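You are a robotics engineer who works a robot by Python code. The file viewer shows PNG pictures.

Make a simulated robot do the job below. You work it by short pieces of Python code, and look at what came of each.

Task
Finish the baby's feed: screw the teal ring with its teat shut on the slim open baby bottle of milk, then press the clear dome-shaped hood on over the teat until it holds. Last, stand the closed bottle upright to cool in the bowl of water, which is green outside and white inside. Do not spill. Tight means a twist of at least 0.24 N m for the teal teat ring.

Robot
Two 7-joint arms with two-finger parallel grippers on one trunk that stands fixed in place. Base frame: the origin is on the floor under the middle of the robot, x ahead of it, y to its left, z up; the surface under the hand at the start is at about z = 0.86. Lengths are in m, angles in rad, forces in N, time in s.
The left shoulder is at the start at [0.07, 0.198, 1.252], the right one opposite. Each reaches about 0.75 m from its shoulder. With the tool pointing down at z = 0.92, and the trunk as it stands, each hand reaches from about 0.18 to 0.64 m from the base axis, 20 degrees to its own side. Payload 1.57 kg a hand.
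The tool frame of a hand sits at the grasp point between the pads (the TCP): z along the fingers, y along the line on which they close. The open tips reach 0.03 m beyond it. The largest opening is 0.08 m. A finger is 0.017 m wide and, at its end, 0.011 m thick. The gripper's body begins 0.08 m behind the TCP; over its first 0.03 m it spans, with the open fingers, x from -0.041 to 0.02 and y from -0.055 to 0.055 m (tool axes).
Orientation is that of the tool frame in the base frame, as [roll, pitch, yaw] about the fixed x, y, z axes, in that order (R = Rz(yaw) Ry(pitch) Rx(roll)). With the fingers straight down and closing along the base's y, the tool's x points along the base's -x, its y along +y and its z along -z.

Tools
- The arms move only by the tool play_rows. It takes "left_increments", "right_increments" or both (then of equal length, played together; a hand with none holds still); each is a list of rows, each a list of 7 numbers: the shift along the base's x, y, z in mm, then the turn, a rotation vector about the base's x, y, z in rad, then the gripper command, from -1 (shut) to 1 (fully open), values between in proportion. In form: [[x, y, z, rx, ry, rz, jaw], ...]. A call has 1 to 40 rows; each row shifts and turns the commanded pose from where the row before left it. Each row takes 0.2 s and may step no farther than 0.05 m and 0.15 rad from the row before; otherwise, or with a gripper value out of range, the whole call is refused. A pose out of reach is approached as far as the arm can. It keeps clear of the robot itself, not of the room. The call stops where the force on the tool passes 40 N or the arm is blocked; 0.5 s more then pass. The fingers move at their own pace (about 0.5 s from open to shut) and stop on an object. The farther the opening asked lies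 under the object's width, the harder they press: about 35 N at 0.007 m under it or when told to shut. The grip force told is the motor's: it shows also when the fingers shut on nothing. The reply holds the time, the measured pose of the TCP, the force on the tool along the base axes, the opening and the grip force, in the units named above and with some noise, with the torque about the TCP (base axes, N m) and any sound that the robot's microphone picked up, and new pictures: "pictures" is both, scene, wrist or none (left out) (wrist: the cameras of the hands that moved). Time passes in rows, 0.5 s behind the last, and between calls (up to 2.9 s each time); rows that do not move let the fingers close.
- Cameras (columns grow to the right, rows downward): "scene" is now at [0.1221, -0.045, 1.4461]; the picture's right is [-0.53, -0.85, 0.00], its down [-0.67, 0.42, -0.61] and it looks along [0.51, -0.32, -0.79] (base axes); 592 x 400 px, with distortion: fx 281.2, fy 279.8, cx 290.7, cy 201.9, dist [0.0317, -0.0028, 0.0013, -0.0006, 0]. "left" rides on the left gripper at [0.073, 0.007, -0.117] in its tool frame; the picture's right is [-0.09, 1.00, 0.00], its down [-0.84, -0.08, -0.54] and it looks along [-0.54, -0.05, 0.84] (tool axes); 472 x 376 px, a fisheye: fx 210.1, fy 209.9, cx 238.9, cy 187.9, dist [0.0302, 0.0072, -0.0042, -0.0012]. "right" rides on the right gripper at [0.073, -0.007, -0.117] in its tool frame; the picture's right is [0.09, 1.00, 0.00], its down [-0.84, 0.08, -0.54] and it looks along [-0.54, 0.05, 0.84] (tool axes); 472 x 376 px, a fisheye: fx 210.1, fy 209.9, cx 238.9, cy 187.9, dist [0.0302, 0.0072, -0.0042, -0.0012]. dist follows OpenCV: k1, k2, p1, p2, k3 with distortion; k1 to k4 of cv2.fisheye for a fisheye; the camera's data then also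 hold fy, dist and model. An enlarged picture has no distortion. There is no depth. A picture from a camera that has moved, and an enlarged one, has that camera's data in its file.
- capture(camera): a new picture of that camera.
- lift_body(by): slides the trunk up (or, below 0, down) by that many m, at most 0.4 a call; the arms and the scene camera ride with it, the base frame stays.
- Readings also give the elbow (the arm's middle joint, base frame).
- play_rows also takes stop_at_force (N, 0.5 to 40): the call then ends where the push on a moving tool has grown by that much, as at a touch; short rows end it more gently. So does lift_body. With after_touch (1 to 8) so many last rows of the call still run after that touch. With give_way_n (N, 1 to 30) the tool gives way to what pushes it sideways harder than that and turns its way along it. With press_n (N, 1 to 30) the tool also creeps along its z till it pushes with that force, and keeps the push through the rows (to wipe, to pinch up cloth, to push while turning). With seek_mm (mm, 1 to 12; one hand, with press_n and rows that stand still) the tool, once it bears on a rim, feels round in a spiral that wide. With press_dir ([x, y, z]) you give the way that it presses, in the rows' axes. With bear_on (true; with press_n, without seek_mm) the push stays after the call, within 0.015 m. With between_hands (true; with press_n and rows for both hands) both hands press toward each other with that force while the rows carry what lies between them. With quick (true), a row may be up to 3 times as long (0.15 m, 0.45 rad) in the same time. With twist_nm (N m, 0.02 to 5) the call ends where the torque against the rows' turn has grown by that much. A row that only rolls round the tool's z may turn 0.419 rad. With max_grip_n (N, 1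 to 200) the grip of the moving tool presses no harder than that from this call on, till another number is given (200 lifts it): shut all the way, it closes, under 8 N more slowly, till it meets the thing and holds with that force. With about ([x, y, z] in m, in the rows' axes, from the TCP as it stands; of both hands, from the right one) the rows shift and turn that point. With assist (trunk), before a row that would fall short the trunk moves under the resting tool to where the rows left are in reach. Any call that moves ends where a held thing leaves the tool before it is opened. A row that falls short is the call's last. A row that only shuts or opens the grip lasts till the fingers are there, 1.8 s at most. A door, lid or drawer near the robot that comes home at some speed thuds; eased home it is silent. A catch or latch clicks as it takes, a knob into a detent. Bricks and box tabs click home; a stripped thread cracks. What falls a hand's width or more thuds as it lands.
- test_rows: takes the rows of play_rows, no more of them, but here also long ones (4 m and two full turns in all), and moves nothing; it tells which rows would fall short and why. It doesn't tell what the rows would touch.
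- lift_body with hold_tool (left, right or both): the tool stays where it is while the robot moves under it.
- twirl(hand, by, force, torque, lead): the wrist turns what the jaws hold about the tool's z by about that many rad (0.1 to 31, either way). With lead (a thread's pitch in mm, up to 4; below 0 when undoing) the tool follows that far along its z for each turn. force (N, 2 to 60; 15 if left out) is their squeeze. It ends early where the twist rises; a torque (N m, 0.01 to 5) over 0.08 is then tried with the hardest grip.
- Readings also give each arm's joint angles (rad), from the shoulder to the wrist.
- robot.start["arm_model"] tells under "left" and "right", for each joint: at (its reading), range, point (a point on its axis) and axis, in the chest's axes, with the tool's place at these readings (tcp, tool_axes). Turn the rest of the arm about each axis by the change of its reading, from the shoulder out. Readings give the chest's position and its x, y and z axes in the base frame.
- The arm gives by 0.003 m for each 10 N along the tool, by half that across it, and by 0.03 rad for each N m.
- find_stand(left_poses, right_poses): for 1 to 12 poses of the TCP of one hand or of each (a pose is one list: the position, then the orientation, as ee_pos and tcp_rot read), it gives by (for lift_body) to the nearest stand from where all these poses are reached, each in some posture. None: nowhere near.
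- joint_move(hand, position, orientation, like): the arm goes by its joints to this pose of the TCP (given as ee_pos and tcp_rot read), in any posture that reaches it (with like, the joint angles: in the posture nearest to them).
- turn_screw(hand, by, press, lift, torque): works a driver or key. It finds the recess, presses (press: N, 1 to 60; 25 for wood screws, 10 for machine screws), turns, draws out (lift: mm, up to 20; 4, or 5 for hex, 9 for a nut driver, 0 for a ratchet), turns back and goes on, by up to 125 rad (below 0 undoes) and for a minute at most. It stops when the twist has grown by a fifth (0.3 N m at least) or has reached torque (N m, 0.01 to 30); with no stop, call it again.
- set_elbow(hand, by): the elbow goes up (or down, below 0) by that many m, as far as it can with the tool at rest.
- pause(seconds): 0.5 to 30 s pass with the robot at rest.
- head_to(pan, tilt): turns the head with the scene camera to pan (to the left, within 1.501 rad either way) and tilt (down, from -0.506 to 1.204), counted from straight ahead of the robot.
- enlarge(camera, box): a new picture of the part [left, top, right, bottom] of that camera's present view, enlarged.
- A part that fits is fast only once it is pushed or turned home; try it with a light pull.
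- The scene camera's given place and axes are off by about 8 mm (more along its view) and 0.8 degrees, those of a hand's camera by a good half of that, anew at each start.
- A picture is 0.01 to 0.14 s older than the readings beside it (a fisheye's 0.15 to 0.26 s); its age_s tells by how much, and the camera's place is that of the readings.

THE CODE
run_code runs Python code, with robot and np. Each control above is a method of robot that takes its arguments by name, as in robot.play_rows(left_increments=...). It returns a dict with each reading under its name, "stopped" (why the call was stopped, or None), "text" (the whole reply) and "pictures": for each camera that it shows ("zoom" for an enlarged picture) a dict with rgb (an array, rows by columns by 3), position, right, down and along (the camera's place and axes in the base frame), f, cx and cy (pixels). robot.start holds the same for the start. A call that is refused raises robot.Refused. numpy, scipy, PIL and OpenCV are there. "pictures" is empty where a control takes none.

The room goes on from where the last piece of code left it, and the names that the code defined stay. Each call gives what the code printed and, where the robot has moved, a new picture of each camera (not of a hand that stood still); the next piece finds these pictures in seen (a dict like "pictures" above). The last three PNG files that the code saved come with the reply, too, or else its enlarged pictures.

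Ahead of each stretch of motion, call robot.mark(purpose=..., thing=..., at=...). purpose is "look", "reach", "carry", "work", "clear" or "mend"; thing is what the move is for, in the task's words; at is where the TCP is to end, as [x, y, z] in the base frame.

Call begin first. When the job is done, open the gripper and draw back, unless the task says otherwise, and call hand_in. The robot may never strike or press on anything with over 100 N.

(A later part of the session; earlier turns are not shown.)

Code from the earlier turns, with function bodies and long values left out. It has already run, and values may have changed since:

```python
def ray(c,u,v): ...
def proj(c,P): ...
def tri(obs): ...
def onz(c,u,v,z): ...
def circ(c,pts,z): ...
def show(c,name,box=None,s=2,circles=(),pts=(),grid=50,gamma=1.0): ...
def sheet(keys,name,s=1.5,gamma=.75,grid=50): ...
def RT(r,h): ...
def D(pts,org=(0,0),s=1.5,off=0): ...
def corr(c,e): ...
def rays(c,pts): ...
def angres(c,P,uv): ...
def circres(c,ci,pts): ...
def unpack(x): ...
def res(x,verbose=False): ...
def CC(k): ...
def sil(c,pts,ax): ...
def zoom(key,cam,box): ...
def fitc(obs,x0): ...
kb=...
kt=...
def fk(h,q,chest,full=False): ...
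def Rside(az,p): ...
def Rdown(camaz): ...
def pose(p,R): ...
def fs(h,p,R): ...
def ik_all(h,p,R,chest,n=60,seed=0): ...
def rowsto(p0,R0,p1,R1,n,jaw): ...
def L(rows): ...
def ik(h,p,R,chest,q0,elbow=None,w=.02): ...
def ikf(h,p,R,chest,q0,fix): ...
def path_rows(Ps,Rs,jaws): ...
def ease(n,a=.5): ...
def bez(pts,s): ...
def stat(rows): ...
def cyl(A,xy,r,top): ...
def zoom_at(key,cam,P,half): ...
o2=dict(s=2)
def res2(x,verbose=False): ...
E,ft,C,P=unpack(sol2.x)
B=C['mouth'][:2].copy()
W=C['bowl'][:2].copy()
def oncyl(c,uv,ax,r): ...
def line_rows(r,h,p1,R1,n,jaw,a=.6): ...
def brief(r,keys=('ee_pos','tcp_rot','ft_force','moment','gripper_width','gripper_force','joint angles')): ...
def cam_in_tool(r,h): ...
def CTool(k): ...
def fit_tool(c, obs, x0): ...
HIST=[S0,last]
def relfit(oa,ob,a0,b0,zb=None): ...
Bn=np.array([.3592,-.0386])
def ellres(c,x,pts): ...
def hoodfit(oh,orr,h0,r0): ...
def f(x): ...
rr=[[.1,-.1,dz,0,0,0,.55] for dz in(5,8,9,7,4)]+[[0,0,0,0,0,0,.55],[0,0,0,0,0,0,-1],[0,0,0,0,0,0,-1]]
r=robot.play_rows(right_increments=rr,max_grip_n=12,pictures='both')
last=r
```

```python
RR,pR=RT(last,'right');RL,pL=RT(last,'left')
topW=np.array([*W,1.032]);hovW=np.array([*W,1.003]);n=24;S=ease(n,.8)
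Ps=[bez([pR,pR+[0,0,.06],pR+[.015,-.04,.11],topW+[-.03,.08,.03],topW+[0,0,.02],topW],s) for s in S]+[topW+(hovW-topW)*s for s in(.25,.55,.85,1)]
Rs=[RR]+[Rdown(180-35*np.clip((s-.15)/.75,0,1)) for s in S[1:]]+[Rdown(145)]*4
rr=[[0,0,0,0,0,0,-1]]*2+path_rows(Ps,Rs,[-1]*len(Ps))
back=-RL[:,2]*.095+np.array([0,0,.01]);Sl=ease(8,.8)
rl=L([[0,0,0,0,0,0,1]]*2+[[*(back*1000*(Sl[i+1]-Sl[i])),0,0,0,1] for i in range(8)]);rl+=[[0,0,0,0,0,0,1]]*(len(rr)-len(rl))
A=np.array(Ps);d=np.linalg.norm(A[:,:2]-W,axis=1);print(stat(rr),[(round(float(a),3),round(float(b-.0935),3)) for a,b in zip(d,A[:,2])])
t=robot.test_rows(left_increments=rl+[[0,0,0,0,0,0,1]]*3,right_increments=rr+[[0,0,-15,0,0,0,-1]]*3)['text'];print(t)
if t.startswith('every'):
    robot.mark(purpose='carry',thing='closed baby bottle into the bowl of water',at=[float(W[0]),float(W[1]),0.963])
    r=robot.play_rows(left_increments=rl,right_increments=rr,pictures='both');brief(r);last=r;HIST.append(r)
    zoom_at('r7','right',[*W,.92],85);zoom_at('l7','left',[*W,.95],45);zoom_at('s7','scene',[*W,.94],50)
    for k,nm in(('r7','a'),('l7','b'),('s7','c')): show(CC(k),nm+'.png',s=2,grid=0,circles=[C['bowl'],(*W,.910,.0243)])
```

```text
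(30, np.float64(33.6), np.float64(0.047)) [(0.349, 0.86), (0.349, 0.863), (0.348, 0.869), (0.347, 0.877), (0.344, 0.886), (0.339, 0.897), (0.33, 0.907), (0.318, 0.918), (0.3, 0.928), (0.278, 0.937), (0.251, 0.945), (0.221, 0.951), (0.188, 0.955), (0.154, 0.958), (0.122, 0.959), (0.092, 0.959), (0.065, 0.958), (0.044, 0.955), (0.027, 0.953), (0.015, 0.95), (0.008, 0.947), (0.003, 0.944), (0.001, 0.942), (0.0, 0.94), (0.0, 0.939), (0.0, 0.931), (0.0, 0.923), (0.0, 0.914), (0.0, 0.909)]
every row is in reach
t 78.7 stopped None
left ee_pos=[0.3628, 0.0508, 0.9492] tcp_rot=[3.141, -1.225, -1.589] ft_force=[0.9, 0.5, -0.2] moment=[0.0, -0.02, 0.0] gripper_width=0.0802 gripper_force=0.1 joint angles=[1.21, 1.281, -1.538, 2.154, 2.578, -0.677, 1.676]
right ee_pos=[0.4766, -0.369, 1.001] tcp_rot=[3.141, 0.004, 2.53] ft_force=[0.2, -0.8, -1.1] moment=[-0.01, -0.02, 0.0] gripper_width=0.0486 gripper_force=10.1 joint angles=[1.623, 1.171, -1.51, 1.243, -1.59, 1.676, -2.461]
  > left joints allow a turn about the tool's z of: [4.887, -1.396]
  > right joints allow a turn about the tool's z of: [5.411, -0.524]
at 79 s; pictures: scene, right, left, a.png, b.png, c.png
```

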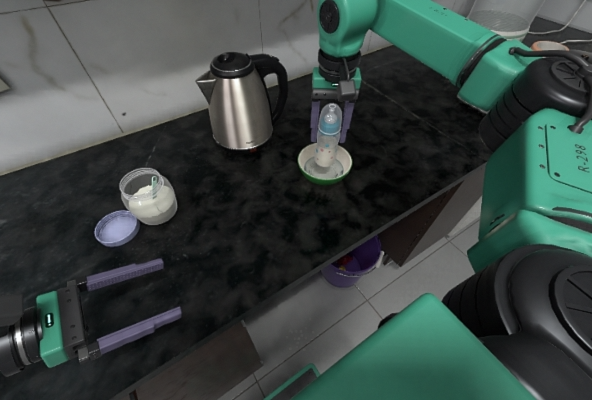

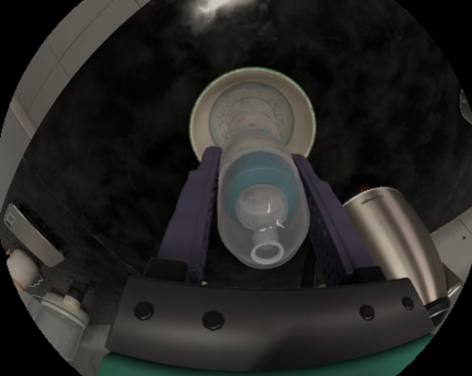

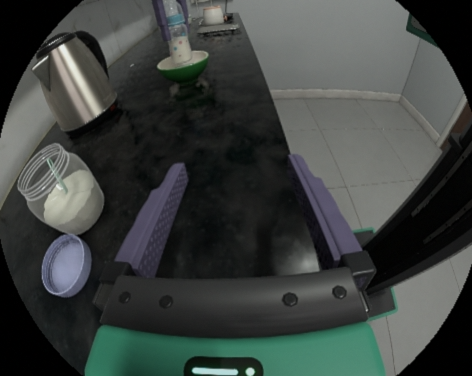

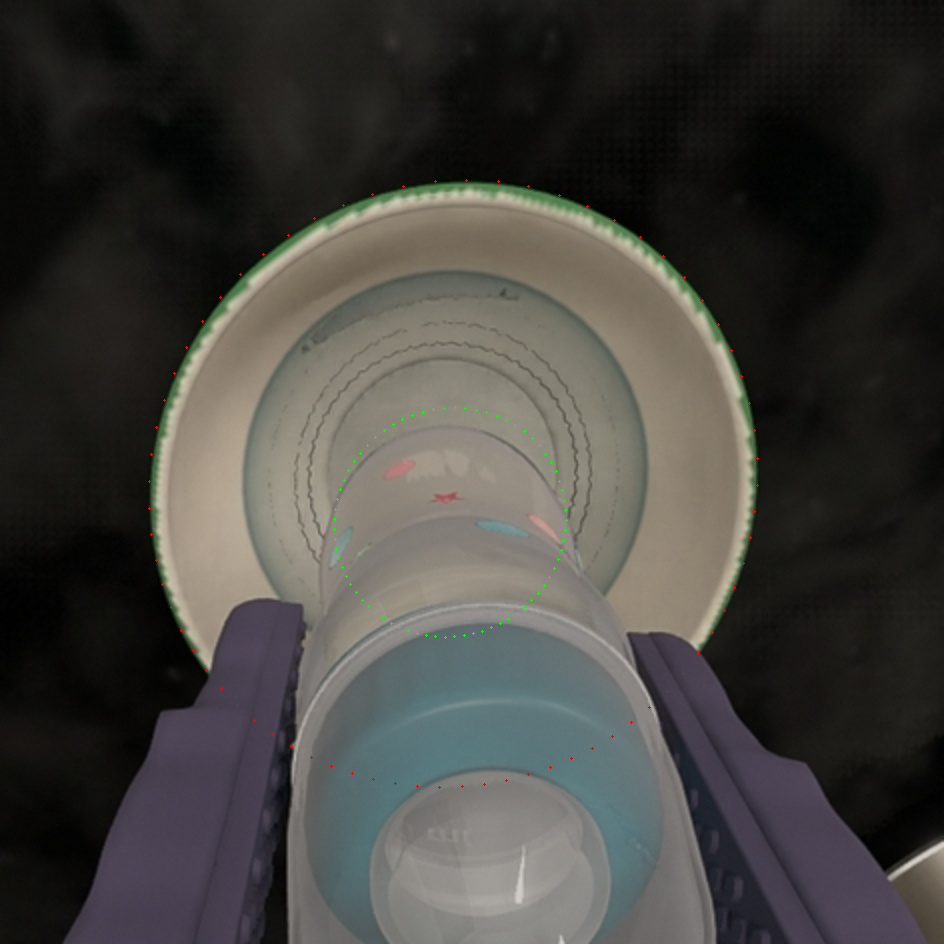

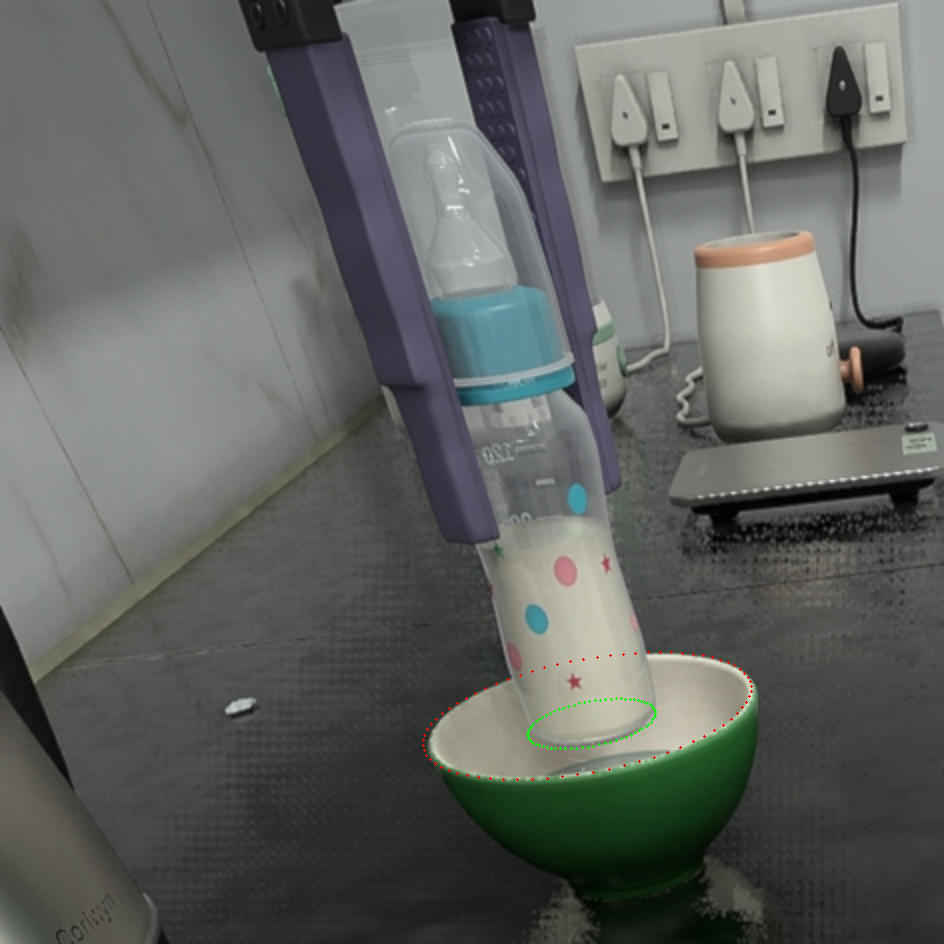

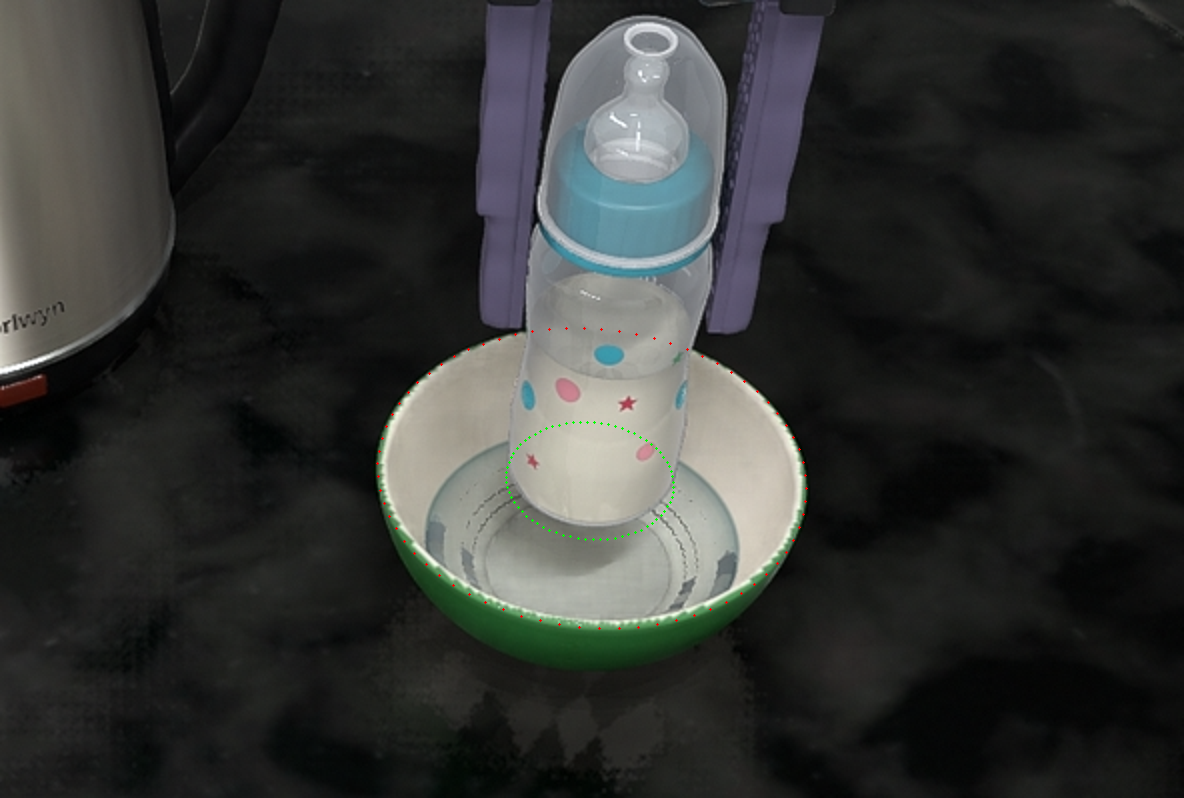

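```python
zoom_at('l8','left',[*W,1.015],17);zoom_at('s8','scene',[*W,1.02],18)
show(CC('l8'),'a.png',s=2,grid=50);show(CC('s8'),'b.png',s=2,grid=50)
```

```text
at 79 s; pictures: a.png, b.png
```

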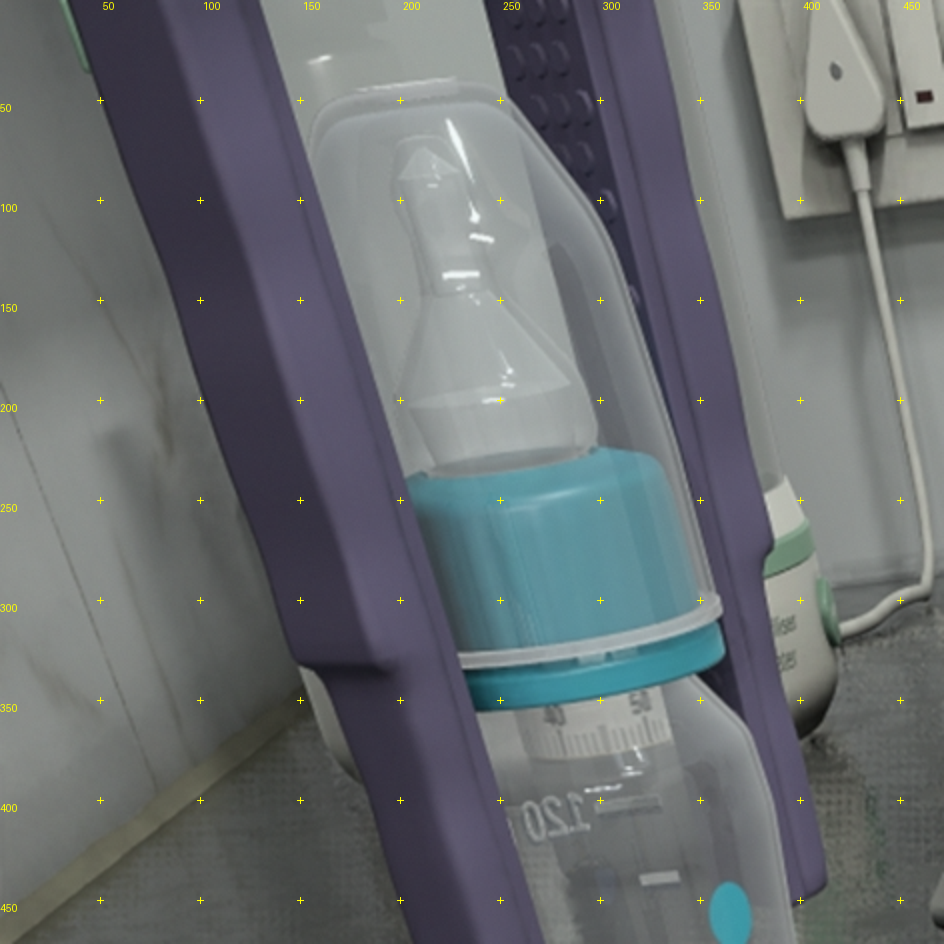

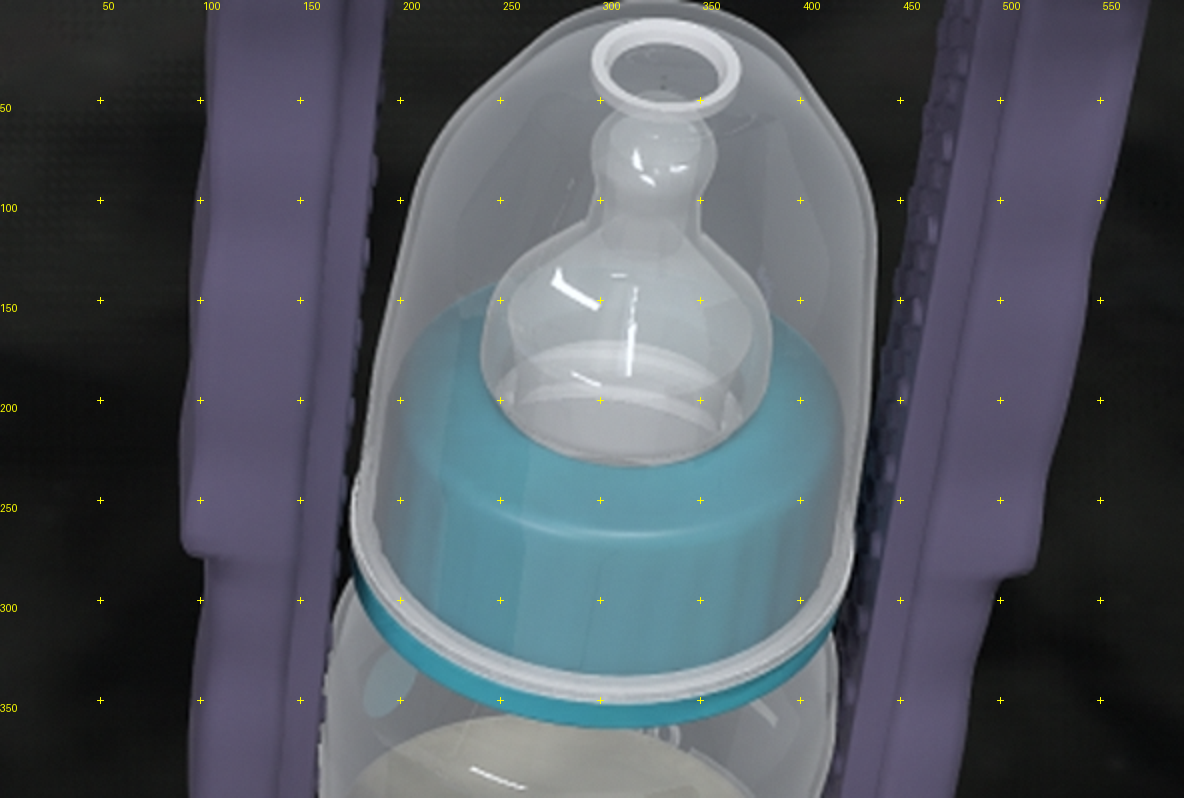

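```python
rr=[[-.4,.7,-4,0,0,0,-1],[-.3,.6,-4,0,0,0,-1]]+[[0,0,-4,0,0,0,-1]]*5+[[0,0,-2,0,0,0,-1]]*11
r=robot.play_rows(right_increments=rr,stop_at_force=3,pictures='both');brief(r);last=r;HIST.append(r)
zoom_at('r7','right',[*W,.90],90);zoom_at('l7','left',[*W,.93],45);zoom_at('s7','scene',[*W,.92],50)
for k,nm in(('r7','a'),('l7','b'),('s7','c')): show(CC(k),nm+'.png',s=2,grid=0,circles=[C['bowl']])
```

```text
t 82.4 stopped stopped in row 16 (right hand): the force on the tool changed by as much as was asked; the commanded pose now lies on the row's line, as far along as the tool got
left ee_pos=[0.3627, 0.0508, 0.9492] tcp_rot=[3.141, -1.225, -1.589] ft_force=[0.5, -0.4, -1.0] moment=[-0.01, -0.01, -0.02] gripper_width=0.0802 gripper_force=0.1 joint angles=[1.21, 1.281, -1.538, 2.154, 2.578, -0.679, 1.676]
right ee_pos=[0.4755, -0.3679, 0.9582] tcp_rot=[-3.141, 0.004, 2.53] ft_force=[-0.2, 0.2, 0.6] moment=[-0.03, 0.04, 0.01] gripper_width=0.0486 gripper_force=10.0 joint angles=[1.536, 1.182, -1.529, 1.264, -1.592, 1.569, -2.449]
  > right joints allow a turn about the tool's z of: [5.411, -0.524]
  > stopped in row 16 (right hand): the force on the tool changed by as much as was asked; the commanded pose now lies on the row's line, as far along as the tool got
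at 82 s; pictures: scene, right, a.png, b.png, c.png
```

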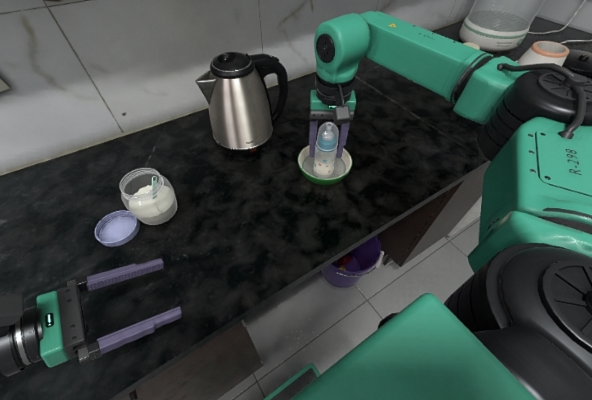

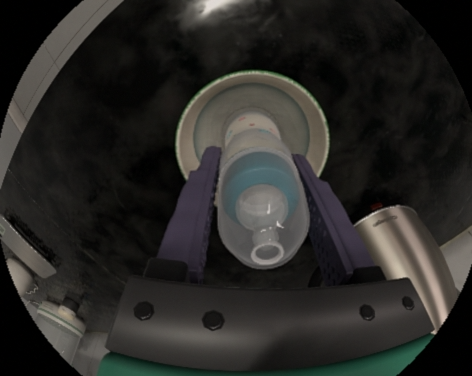

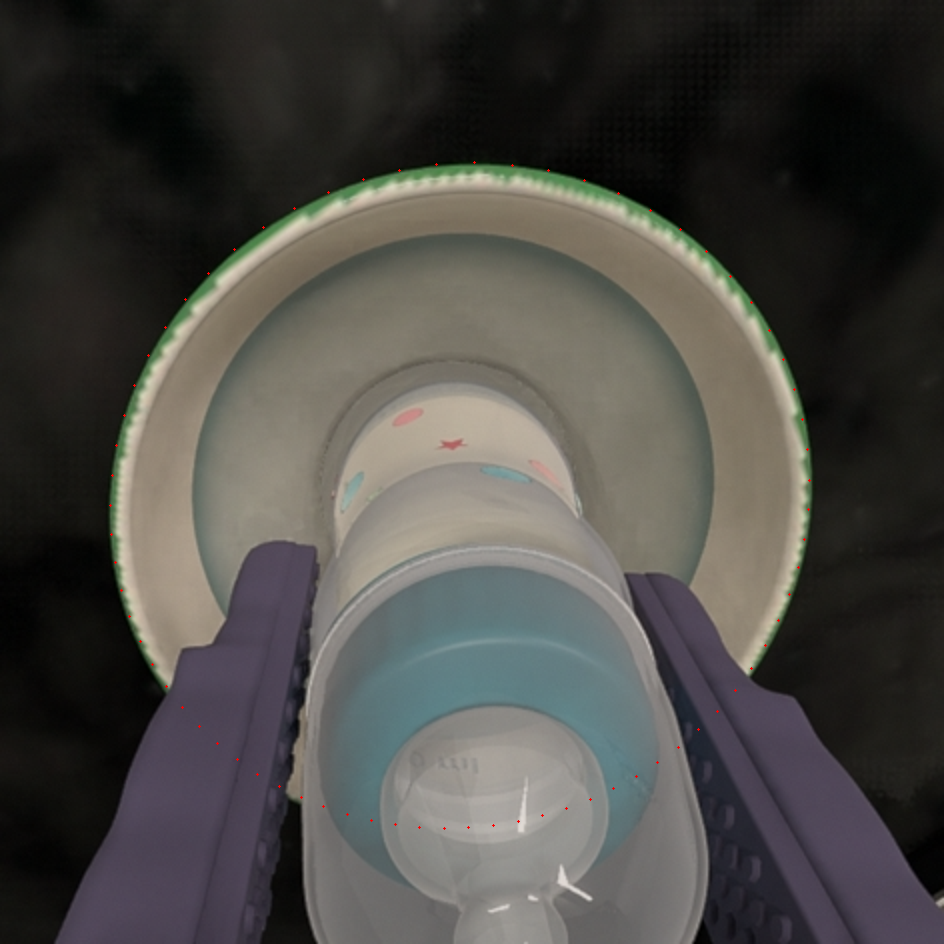

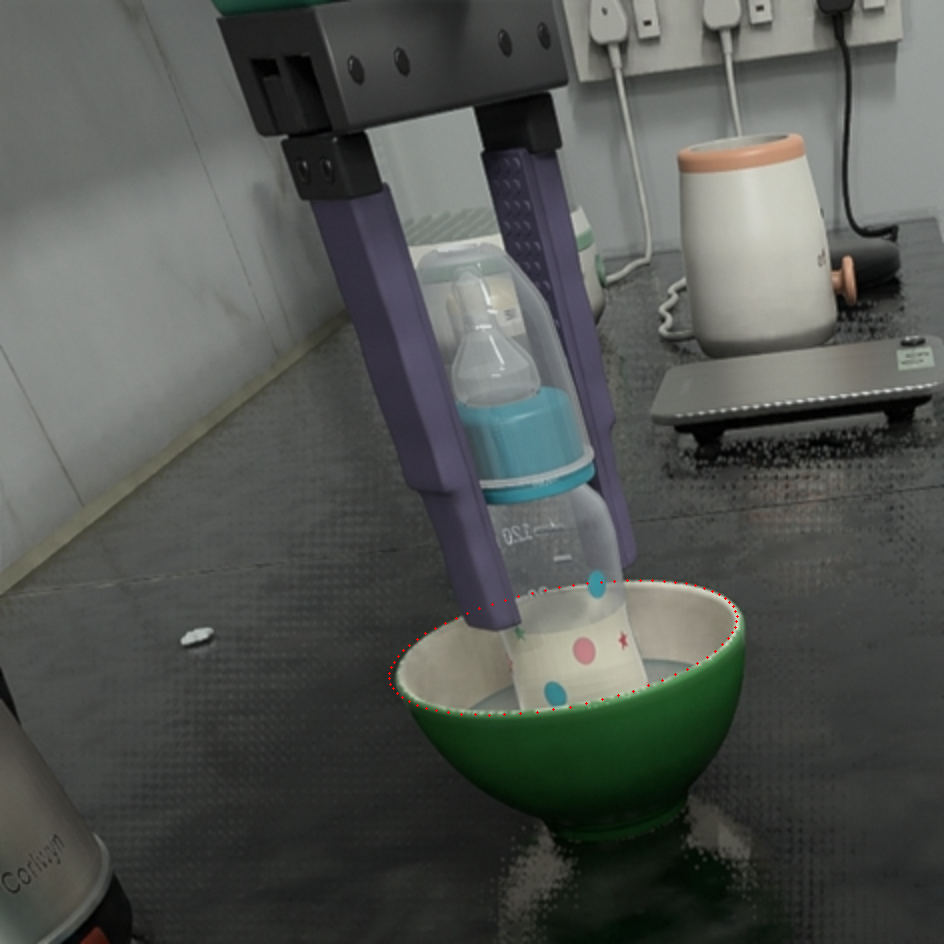

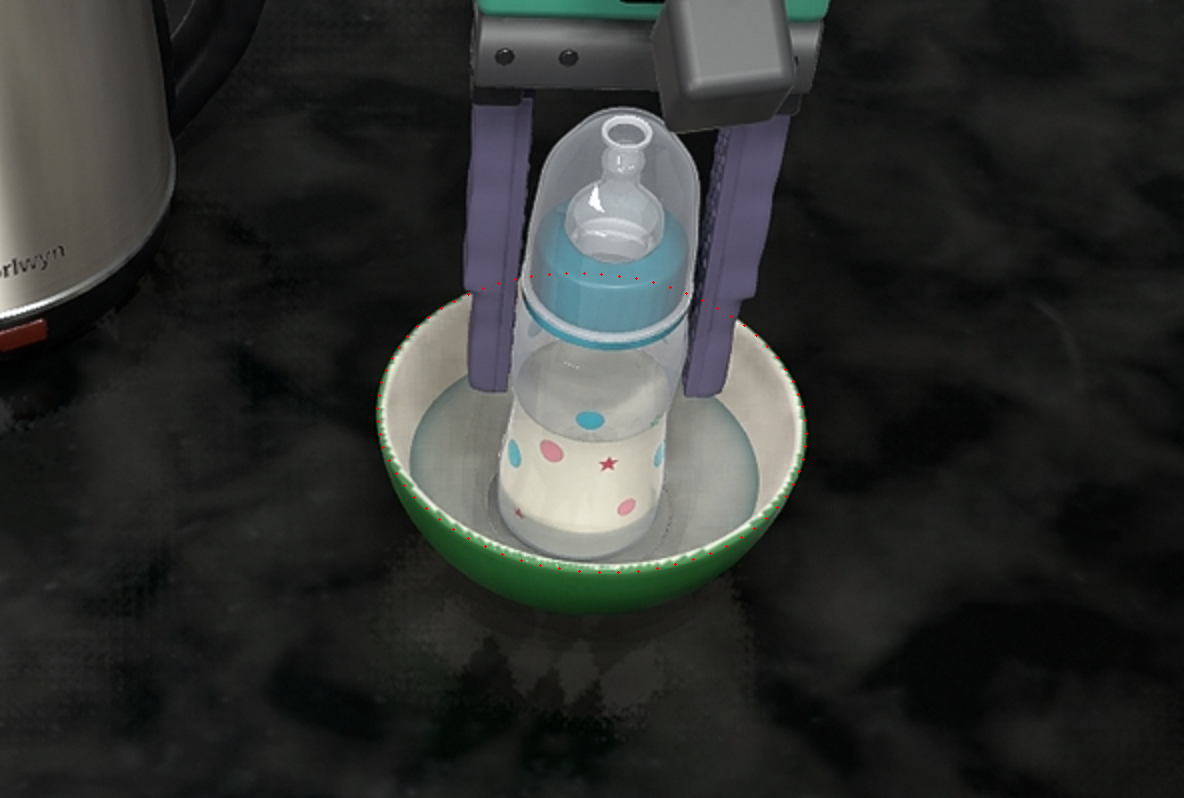

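```python
RR,pR=RT(last,'right');end=pR+[-.035,0,.14];n=12;S=ease(n,.7)
Ps=[bez([pR,pR+[0,0,.07],pR+[0,0,.12],pR+[0,0,.135],end],s) for s in S]
rr=[[0,0,0,0,0,0,.5],[0,0,0,0,0,0,.85]]+path_rows(Ps,[RR]*(n+1),[1]*(n+1))
t=robot.test_rows(right_increments=rr)['text'];print(stat(rr),t)
if t.startswith('every'):
    robot.mark(purpose='clear',thing='closed baby bottle',at=[float(v) for v in end])
    r=robot.play_rows(right_increments=rr,pictures='both');brief(r);last=r;HIST.append(r)
    zoom_at('r7','right',[*W,.95],60);zoom_at('l7','left',[*W,.94],45);zoom_at('s7','scene',[*W,.93],50)
    for k,nm in(('r7','a'),('l7','b'),('s7','c')): show(CC(k),nm+'.png',s=2,grid=0,circles=[C['bowl']])
```

```text
(14, np.float64(21.0), np.float64(0.0)) every row is in reach
t 85.8 stopped None
left ee_pos=[0.3626, 0.0509, 0.9493] tcp_rot=[3.141, -1.225, -1.589] ft_force=[0.7, 0.2, 0.4] moment=[0.03, 0.0, 0.01] gripper_width=0.0802 gripper_force=0.1 joint angles=[1.21, 1.281, -1.538, 2.154, 2.578, -0.679, 1.676]
right ee_pos=[0.4407, -0.3682, 1.1008] tcp_rot=[-3.141, 0.002, 2.53] ft_force=[-0.5, 0.2, 0.0] moment=[0.04, -0.01, 0.0] gripper_width=0.0795 gripper_force=0.0 joint angles=[1.791, 1.218, -1.393, 1.319, -1.597, 1.958, -2.428]
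  > right joints allow a turn about the tool's z of: [5.411, -0.524]
at 86 s; pictures: scene, right, a.png, b.png, c.png
```

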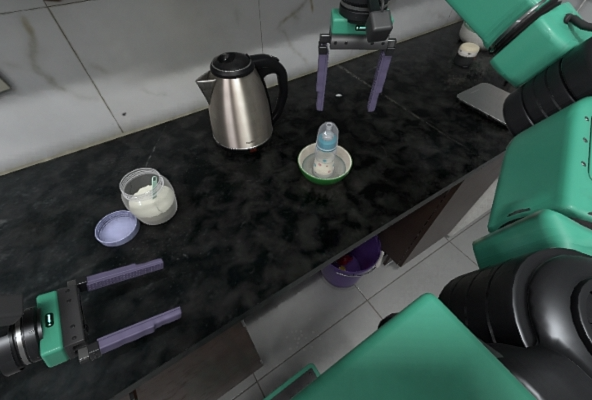

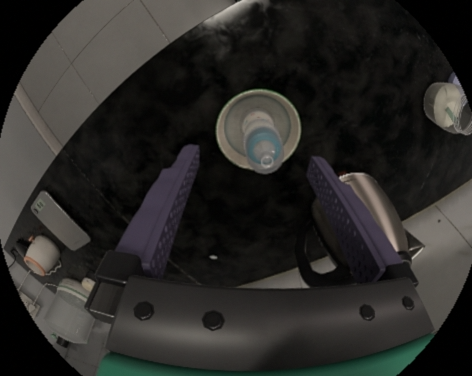

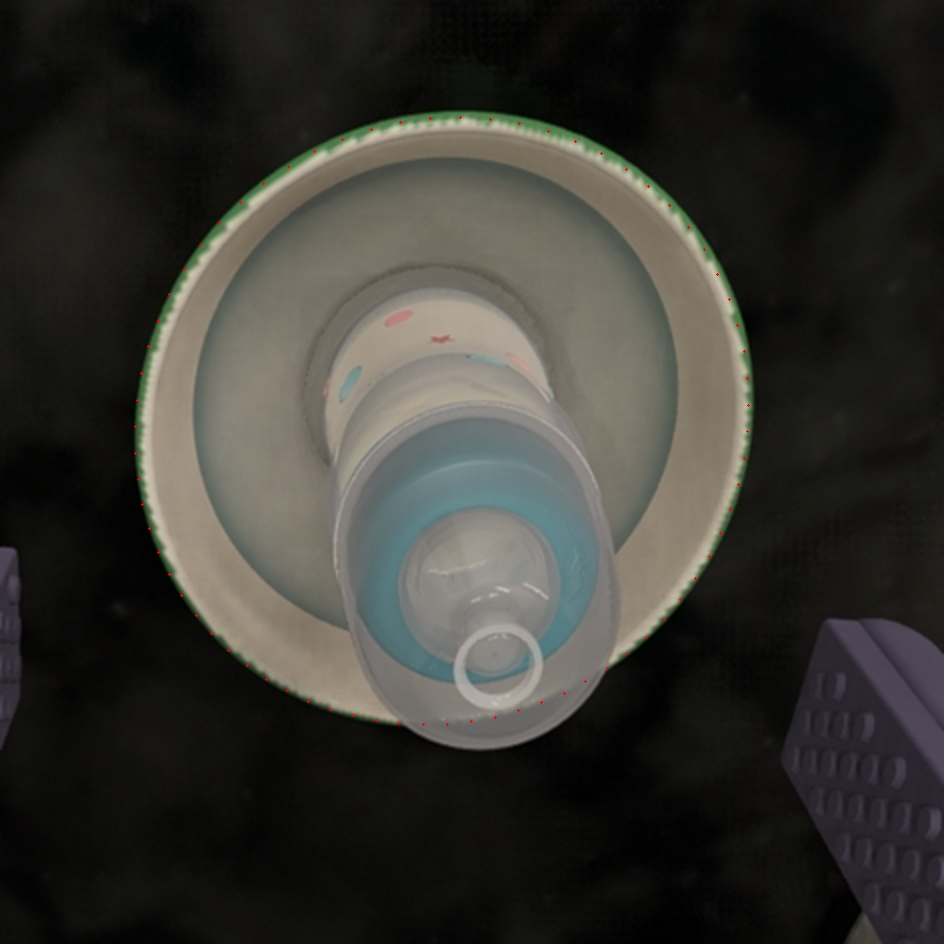

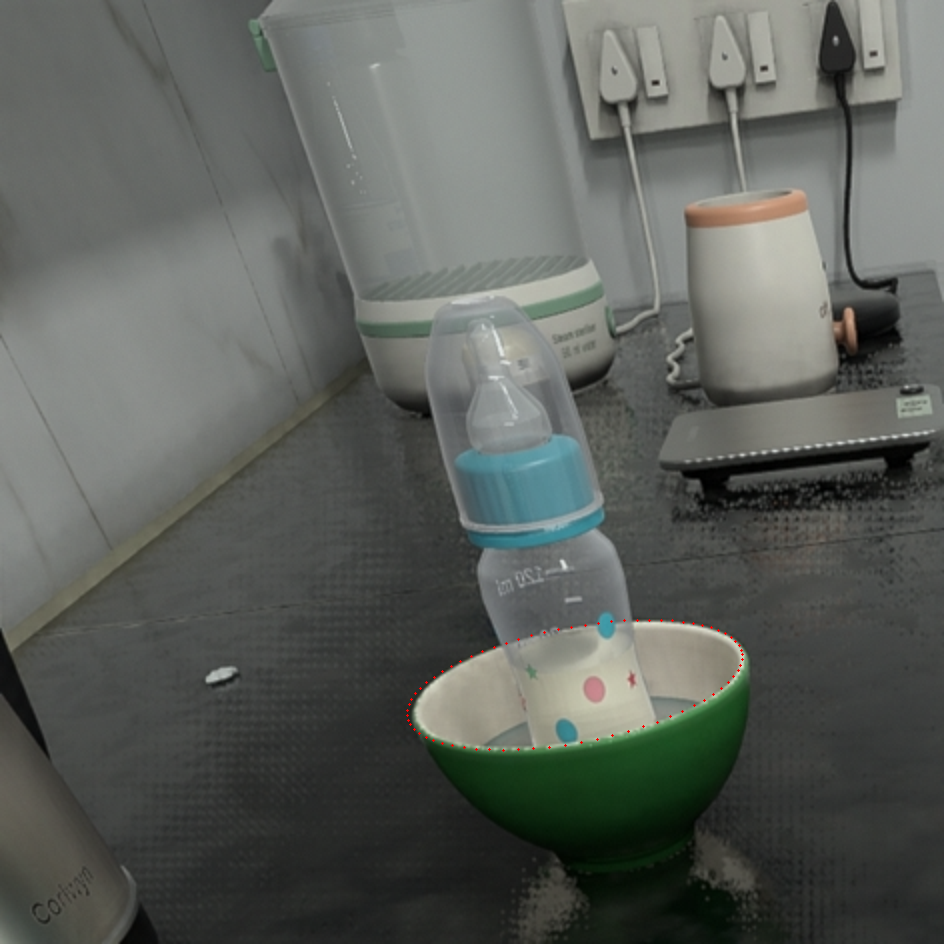

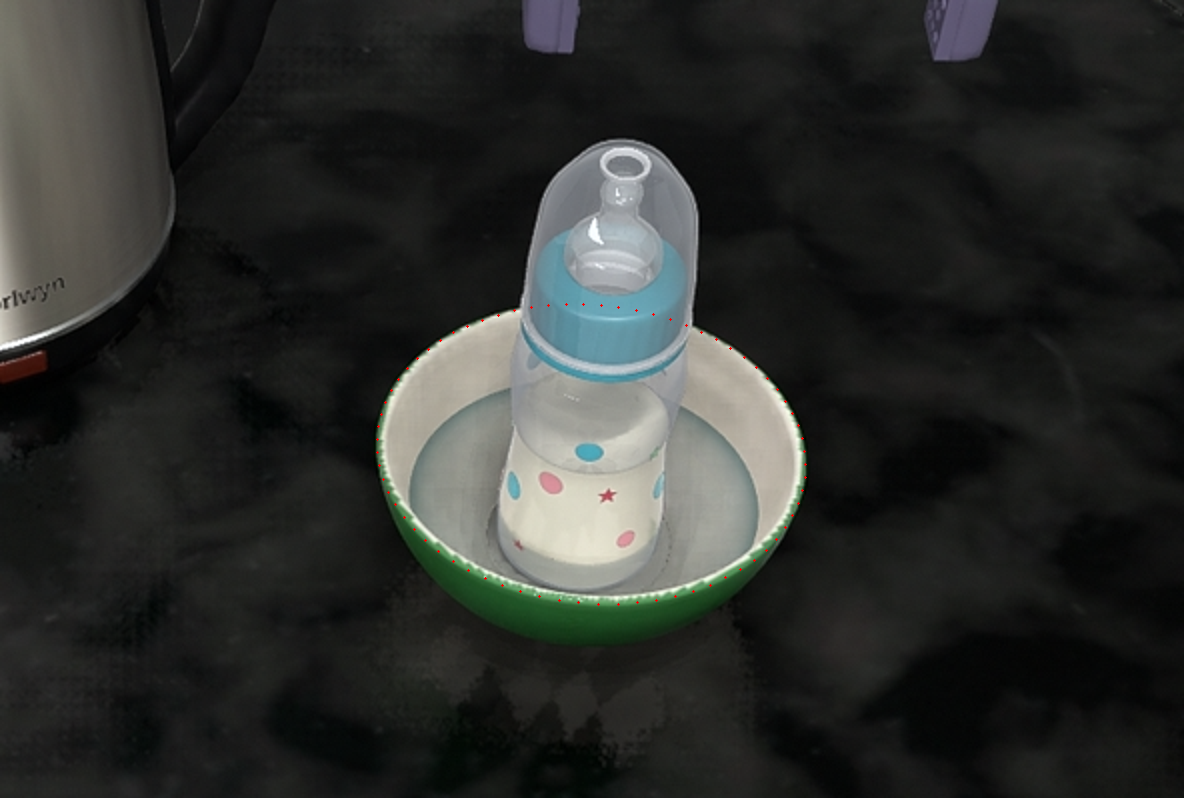

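```python
print(tri([(CC('r7'),*D([(498,667)],**o2)[0]),(CC('l7'),*D([(474,300)],**o2)[0]),(CC('s7'),*D([(625,164)],**o2)[0])]),W)
c=corr(robot.capture(camera='scene')['pictures']['scene'],E['scene'])
show(c,'a.png',(70,30,420,320),3,grid=0,gamma=.7,circles=[C['bowl'],C['jar'],C['lid'],kb,kt])
```

```text
(array([ 0.4753, -0.3666,  1.0126]), [np.float64(0.8), np.float64(1.7), np.float64(1.0)]) [ 0.4764 -0.3677]
at 86 s; pictures: a.png
```

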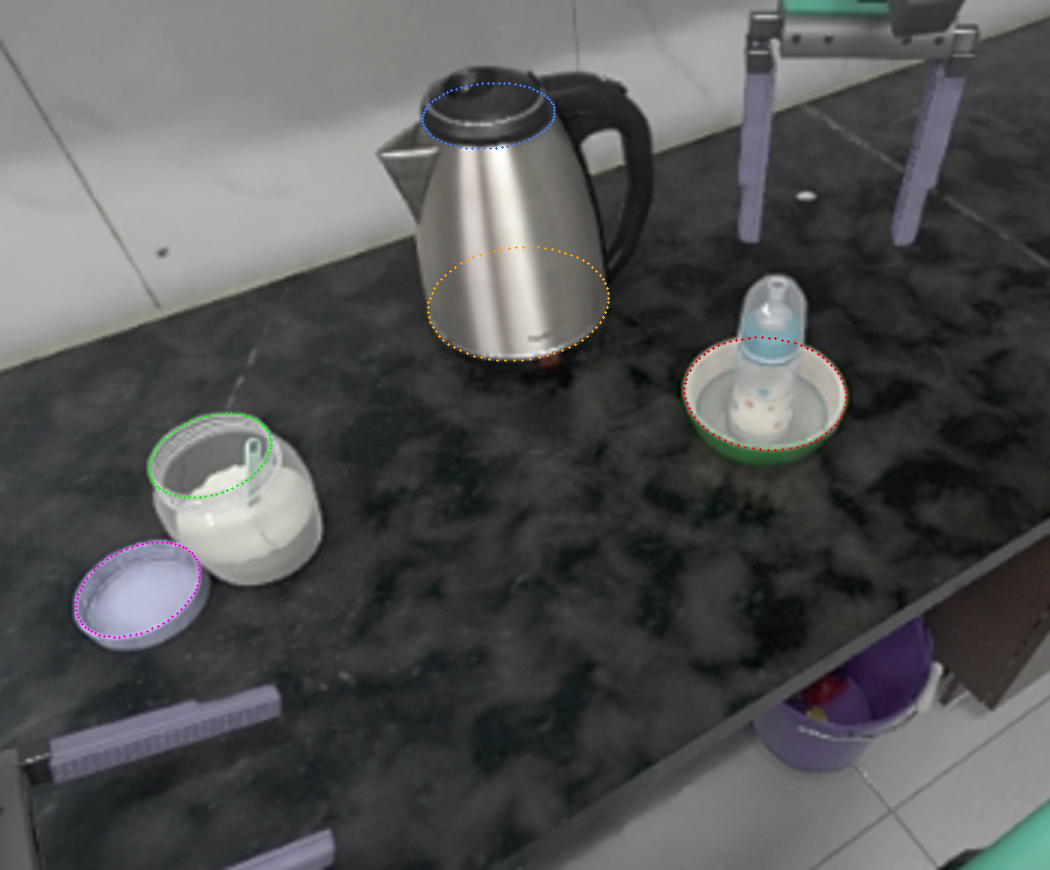

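Request:
hand_in()

```text
Handed in.
```

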